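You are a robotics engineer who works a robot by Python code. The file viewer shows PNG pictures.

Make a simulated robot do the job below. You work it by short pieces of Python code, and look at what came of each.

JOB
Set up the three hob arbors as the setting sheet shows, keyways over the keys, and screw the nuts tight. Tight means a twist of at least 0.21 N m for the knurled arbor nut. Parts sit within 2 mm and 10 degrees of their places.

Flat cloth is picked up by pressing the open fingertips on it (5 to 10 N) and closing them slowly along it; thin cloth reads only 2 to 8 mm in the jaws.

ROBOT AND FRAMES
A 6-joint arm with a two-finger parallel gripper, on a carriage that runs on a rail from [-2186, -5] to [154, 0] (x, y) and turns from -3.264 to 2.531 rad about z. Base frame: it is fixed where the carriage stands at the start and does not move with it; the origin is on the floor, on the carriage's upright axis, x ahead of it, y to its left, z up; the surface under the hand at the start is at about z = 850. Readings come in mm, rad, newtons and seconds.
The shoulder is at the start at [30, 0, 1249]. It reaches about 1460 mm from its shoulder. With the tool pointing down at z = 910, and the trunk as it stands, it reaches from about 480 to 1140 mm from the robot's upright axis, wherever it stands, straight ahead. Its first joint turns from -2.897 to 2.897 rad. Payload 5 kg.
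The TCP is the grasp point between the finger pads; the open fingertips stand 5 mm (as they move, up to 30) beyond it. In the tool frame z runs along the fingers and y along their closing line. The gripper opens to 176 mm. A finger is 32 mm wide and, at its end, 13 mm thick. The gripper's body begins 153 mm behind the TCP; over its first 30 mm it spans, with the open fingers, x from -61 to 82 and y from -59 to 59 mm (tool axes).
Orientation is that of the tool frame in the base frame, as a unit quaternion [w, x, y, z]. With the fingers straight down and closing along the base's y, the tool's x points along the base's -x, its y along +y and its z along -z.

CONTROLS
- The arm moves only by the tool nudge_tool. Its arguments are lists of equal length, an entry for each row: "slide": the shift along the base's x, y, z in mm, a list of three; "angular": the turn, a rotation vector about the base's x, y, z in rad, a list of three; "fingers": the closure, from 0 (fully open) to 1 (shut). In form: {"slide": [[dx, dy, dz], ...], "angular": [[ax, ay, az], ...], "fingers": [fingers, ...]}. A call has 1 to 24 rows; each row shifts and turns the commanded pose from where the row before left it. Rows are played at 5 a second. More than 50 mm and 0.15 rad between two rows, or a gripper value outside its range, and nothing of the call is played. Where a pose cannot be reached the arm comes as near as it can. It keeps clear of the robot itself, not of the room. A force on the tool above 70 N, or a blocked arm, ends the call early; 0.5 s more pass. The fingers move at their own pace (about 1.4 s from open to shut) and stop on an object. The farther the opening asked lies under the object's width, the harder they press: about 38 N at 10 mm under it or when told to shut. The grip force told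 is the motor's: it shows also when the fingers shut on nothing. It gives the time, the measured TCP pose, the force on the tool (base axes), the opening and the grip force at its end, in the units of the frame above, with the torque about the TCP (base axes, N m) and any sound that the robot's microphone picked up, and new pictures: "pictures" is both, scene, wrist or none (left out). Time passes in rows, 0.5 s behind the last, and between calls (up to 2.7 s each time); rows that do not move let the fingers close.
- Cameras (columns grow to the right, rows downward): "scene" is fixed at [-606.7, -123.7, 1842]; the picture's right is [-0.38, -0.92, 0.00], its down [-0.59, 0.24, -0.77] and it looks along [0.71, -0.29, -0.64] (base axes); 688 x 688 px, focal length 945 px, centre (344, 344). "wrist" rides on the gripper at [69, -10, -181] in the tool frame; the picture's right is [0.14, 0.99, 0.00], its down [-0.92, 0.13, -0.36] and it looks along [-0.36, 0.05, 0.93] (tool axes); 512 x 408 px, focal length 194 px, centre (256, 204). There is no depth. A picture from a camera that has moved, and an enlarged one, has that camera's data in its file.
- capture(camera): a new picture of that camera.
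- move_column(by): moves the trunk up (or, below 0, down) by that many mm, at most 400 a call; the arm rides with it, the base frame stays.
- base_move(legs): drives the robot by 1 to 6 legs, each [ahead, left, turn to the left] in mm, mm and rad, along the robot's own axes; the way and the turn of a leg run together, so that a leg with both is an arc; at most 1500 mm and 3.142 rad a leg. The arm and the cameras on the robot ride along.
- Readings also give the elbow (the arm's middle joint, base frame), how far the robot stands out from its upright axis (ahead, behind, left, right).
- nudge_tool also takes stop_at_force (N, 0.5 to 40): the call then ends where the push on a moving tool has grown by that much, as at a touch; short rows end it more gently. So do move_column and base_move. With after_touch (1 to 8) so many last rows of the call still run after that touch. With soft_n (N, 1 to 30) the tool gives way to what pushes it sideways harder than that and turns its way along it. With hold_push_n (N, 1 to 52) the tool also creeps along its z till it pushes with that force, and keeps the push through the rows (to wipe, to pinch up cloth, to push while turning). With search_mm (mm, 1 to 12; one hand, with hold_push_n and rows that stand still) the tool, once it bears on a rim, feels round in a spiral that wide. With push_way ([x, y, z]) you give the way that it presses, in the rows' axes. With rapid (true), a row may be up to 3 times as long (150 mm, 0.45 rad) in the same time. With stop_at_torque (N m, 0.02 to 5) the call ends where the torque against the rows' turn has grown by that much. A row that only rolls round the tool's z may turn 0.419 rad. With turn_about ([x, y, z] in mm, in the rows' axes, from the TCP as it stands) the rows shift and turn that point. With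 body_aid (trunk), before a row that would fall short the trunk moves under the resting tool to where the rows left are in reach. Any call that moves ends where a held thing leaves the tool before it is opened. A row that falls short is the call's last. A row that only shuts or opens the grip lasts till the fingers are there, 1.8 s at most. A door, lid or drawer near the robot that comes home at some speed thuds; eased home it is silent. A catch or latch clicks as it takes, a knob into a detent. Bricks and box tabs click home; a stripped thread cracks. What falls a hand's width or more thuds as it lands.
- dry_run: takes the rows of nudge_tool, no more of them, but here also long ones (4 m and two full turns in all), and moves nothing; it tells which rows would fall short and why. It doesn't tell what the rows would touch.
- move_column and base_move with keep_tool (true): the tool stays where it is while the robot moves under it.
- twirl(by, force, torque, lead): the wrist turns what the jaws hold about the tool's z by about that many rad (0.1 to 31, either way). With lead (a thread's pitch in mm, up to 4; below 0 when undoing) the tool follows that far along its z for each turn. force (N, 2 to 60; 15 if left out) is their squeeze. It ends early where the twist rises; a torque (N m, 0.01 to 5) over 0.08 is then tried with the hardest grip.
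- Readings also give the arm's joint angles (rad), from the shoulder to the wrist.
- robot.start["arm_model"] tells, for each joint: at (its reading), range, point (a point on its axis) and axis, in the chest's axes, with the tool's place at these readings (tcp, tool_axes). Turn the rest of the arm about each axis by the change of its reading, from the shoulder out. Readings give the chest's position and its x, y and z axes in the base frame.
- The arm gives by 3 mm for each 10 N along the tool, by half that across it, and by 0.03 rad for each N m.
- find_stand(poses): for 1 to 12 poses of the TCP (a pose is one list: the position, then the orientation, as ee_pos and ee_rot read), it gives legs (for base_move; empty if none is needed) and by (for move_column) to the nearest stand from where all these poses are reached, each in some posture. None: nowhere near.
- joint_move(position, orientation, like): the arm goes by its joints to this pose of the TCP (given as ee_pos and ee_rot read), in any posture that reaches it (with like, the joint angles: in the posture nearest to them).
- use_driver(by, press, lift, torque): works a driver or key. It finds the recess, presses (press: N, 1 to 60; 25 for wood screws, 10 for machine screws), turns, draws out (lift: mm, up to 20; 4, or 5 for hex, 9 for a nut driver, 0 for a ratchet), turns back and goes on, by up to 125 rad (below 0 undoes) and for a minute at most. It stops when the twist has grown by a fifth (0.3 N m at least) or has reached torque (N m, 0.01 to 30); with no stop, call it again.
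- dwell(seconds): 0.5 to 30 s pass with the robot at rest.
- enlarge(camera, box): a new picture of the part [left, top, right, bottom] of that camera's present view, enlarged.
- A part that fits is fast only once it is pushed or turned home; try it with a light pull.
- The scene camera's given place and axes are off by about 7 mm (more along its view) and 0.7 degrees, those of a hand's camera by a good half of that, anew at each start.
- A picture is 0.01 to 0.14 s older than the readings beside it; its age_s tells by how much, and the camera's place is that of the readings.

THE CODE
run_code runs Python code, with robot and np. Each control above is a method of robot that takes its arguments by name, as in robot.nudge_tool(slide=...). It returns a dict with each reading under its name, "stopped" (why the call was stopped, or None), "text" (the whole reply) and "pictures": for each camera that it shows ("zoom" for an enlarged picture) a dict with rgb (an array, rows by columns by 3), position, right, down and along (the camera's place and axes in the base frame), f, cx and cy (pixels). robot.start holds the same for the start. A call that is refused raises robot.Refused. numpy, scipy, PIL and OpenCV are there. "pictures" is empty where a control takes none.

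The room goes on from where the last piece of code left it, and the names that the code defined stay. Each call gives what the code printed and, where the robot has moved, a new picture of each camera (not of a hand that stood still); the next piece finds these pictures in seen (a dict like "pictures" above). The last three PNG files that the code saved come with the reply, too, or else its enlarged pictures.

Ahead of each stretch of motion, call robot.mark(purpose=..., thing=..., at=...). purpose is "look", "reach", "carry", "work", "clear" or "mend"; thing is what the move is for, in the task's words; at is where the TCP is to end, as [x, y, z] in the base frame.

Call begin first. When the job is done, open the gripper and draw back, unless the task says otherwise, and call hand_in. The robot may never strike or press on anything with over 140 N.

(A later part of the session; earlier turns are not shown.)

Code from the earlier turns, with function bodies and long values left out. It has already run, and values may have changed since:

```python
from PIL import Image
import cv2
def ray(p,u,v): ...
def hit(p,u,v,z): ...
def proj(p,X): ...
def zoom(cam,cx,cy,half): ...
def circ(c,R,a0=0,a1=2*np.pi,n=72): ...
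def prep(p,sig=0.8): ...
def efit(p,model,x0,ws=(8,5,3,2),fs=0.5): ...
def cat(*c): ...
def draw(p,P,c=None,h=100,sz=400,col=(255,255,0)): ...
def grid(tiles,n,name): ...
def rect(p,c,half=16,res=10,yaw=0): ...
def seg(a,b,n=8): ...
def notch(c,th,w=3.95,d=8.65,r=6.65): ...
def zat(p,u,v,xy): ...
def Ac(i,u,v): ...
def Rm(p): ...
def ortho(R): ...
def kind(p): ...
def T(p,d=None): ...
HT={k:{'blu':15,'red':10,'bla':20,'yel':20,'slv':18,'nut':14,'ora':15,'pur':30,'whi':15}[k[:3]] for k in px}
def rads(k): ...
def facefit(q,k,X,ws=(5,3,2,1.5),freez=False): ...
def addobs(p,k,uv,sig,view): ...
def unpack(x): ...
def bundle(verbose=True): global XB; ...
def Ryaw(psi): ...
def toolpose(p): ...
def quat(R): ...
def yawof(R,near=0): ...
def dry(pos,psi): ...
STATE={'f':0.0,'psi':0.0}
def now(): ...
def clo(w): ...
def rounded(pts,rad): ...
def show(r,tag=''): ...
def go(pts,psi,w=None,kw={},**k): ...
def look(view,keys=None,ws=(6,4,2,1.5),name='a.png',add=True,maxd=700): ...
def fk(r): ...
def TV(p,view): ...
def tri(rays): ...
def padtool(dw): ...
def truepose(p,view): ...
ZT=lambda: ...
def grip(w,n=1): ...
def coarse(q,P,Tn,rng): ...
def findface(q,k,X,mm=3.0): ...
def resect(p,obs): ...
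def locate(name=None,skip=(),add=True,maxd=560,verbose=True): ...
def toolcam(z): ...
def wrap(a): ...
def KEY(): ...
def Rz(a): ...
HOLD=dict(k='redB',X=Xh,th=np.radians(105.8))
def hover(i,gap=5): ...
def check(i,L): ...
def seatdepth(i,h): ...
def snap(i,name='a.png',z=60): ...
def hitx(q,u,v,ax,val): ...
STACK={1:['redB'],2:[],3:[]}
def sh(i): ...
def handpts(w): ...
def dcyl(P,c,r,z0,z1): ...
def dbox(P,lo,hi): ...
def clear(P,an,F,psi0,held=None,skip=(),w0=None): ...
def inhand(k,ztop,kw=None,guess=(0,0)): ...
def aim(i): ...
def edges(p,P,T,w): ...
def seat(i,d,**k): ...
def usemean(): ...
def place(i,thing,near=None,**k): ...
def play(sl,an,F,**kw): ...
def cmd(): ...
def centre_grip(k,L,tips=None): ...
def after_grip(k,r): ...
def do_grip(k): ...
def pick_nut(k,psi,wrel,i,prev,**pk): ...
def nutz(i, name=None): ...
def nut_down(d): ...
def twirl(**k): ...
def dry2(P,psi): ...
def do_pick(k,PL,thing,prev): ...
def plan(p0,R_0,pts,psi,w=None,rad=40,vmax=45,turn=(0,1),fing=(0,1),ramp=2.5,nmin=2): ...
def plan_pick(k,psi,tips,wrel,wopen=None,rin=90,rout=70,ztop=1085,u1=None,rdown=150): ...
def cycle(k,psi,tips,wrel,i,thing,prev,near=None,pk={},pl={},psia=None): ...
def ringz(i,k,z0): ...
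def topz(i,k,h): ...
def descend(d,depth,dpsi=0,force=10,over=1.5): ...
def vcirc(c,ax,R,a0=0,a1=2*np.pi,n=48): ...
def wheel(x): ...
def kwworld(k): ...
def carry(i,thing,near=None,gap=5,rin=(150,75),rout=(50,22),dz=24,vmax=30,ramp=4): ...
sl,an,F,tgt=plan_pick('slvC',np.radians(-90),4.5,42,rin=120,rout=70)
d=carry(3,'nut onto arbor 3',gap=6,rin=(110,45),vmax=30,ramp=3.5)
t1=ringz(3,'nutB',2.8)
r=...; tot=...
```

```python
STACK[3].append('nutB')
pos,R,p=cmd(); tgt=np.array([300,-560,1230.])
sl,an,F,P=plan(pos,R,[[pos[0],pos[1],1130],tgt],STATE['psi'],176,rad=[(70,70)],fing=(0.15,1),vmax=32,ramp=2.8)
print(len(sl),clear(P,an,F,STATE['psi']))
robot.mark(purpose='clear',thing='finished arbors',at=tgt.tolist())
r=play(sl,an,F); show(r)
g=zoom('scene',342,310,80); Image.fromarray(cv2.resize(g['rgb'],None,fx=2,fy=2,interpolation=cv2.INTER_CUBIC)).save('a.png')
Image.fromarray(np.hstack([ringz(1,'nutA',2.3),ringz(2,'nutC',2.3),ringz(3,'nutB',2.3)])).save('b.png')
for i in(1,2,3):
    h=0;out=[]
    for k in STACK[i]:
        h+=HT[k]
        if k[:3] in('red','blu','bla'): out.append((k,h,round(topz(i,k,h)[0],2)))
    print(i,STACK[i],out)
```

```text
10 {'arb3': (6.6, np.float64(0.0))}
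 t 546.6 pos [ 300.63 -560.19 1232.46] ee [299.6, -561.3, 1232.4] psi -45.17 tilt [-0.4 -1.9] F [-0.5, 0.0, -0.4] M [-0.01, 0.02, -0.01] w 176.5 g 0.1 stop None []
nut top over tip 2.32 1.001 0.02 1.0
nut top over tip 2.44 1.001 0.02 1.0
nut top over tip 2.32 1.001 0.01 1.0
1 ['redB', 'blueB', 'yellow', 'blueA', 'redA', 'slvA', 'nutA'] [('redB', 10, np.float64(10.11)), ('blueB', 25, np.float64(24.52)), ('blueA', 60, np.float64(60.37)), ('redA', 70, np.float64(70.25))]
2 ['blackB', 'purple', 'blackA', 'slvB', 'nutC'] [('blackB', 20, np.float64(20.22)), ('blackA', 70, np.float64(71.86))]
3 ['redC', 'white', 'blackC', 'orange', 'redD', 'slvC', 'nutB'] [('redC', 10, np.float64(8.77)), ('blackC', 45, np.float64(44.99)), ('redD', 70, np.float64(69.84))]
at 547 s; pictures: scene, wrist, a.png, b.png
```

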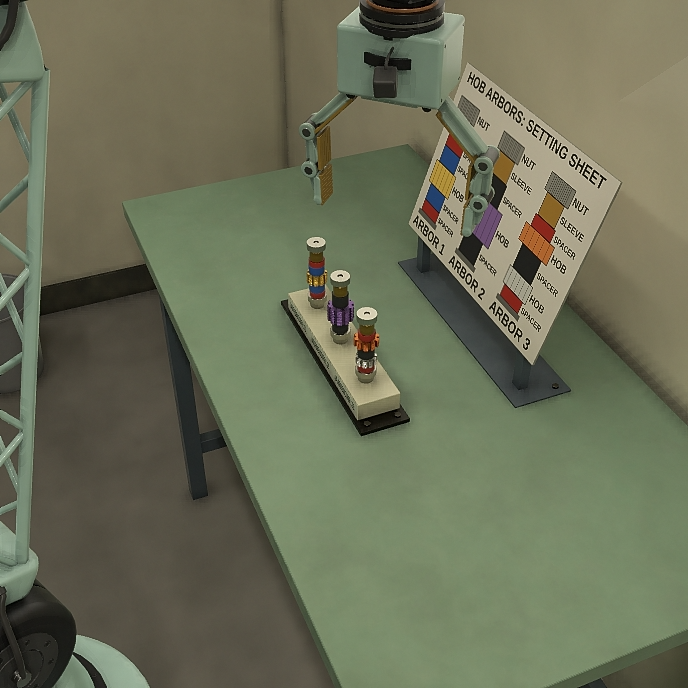

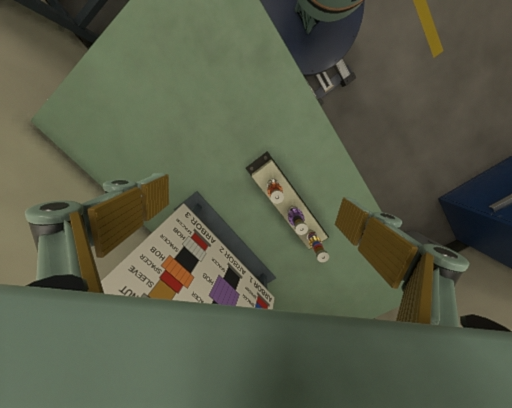

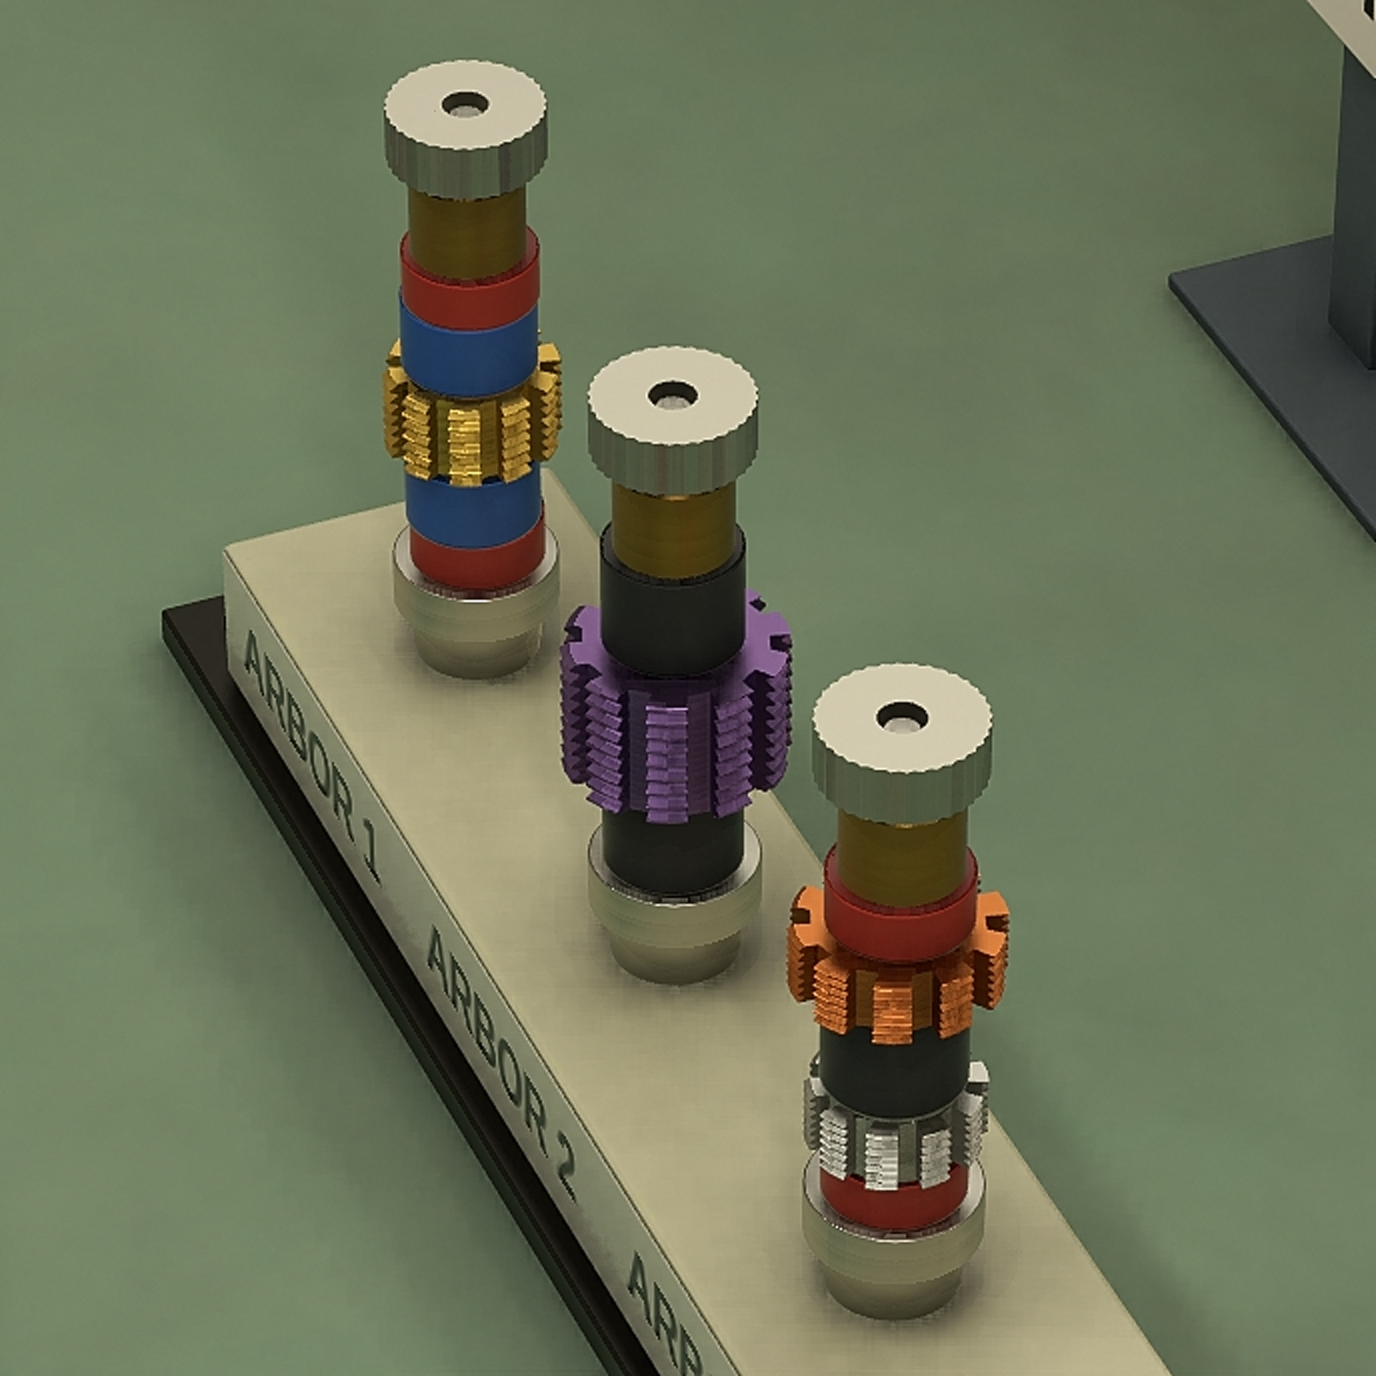

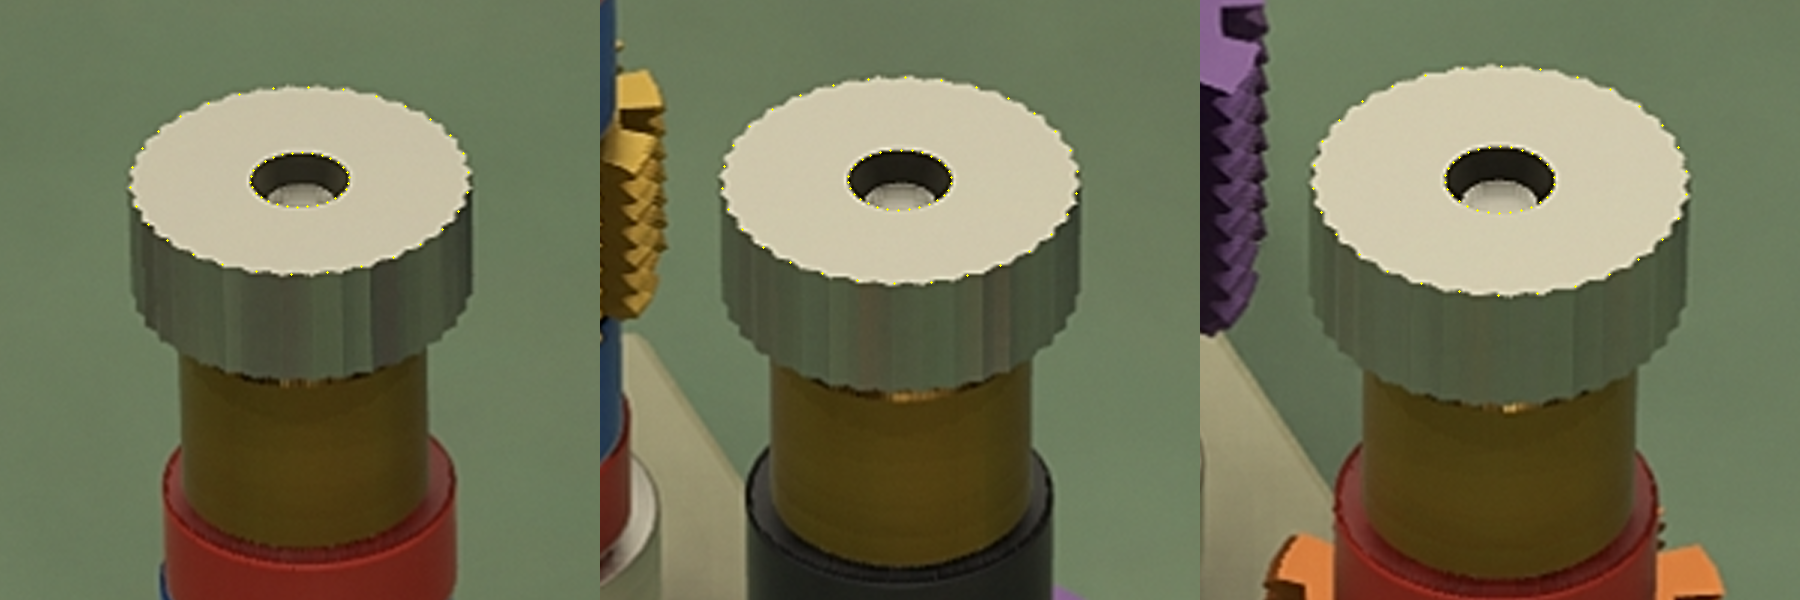

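Request:
hand_in()

```text
Handed in.
```

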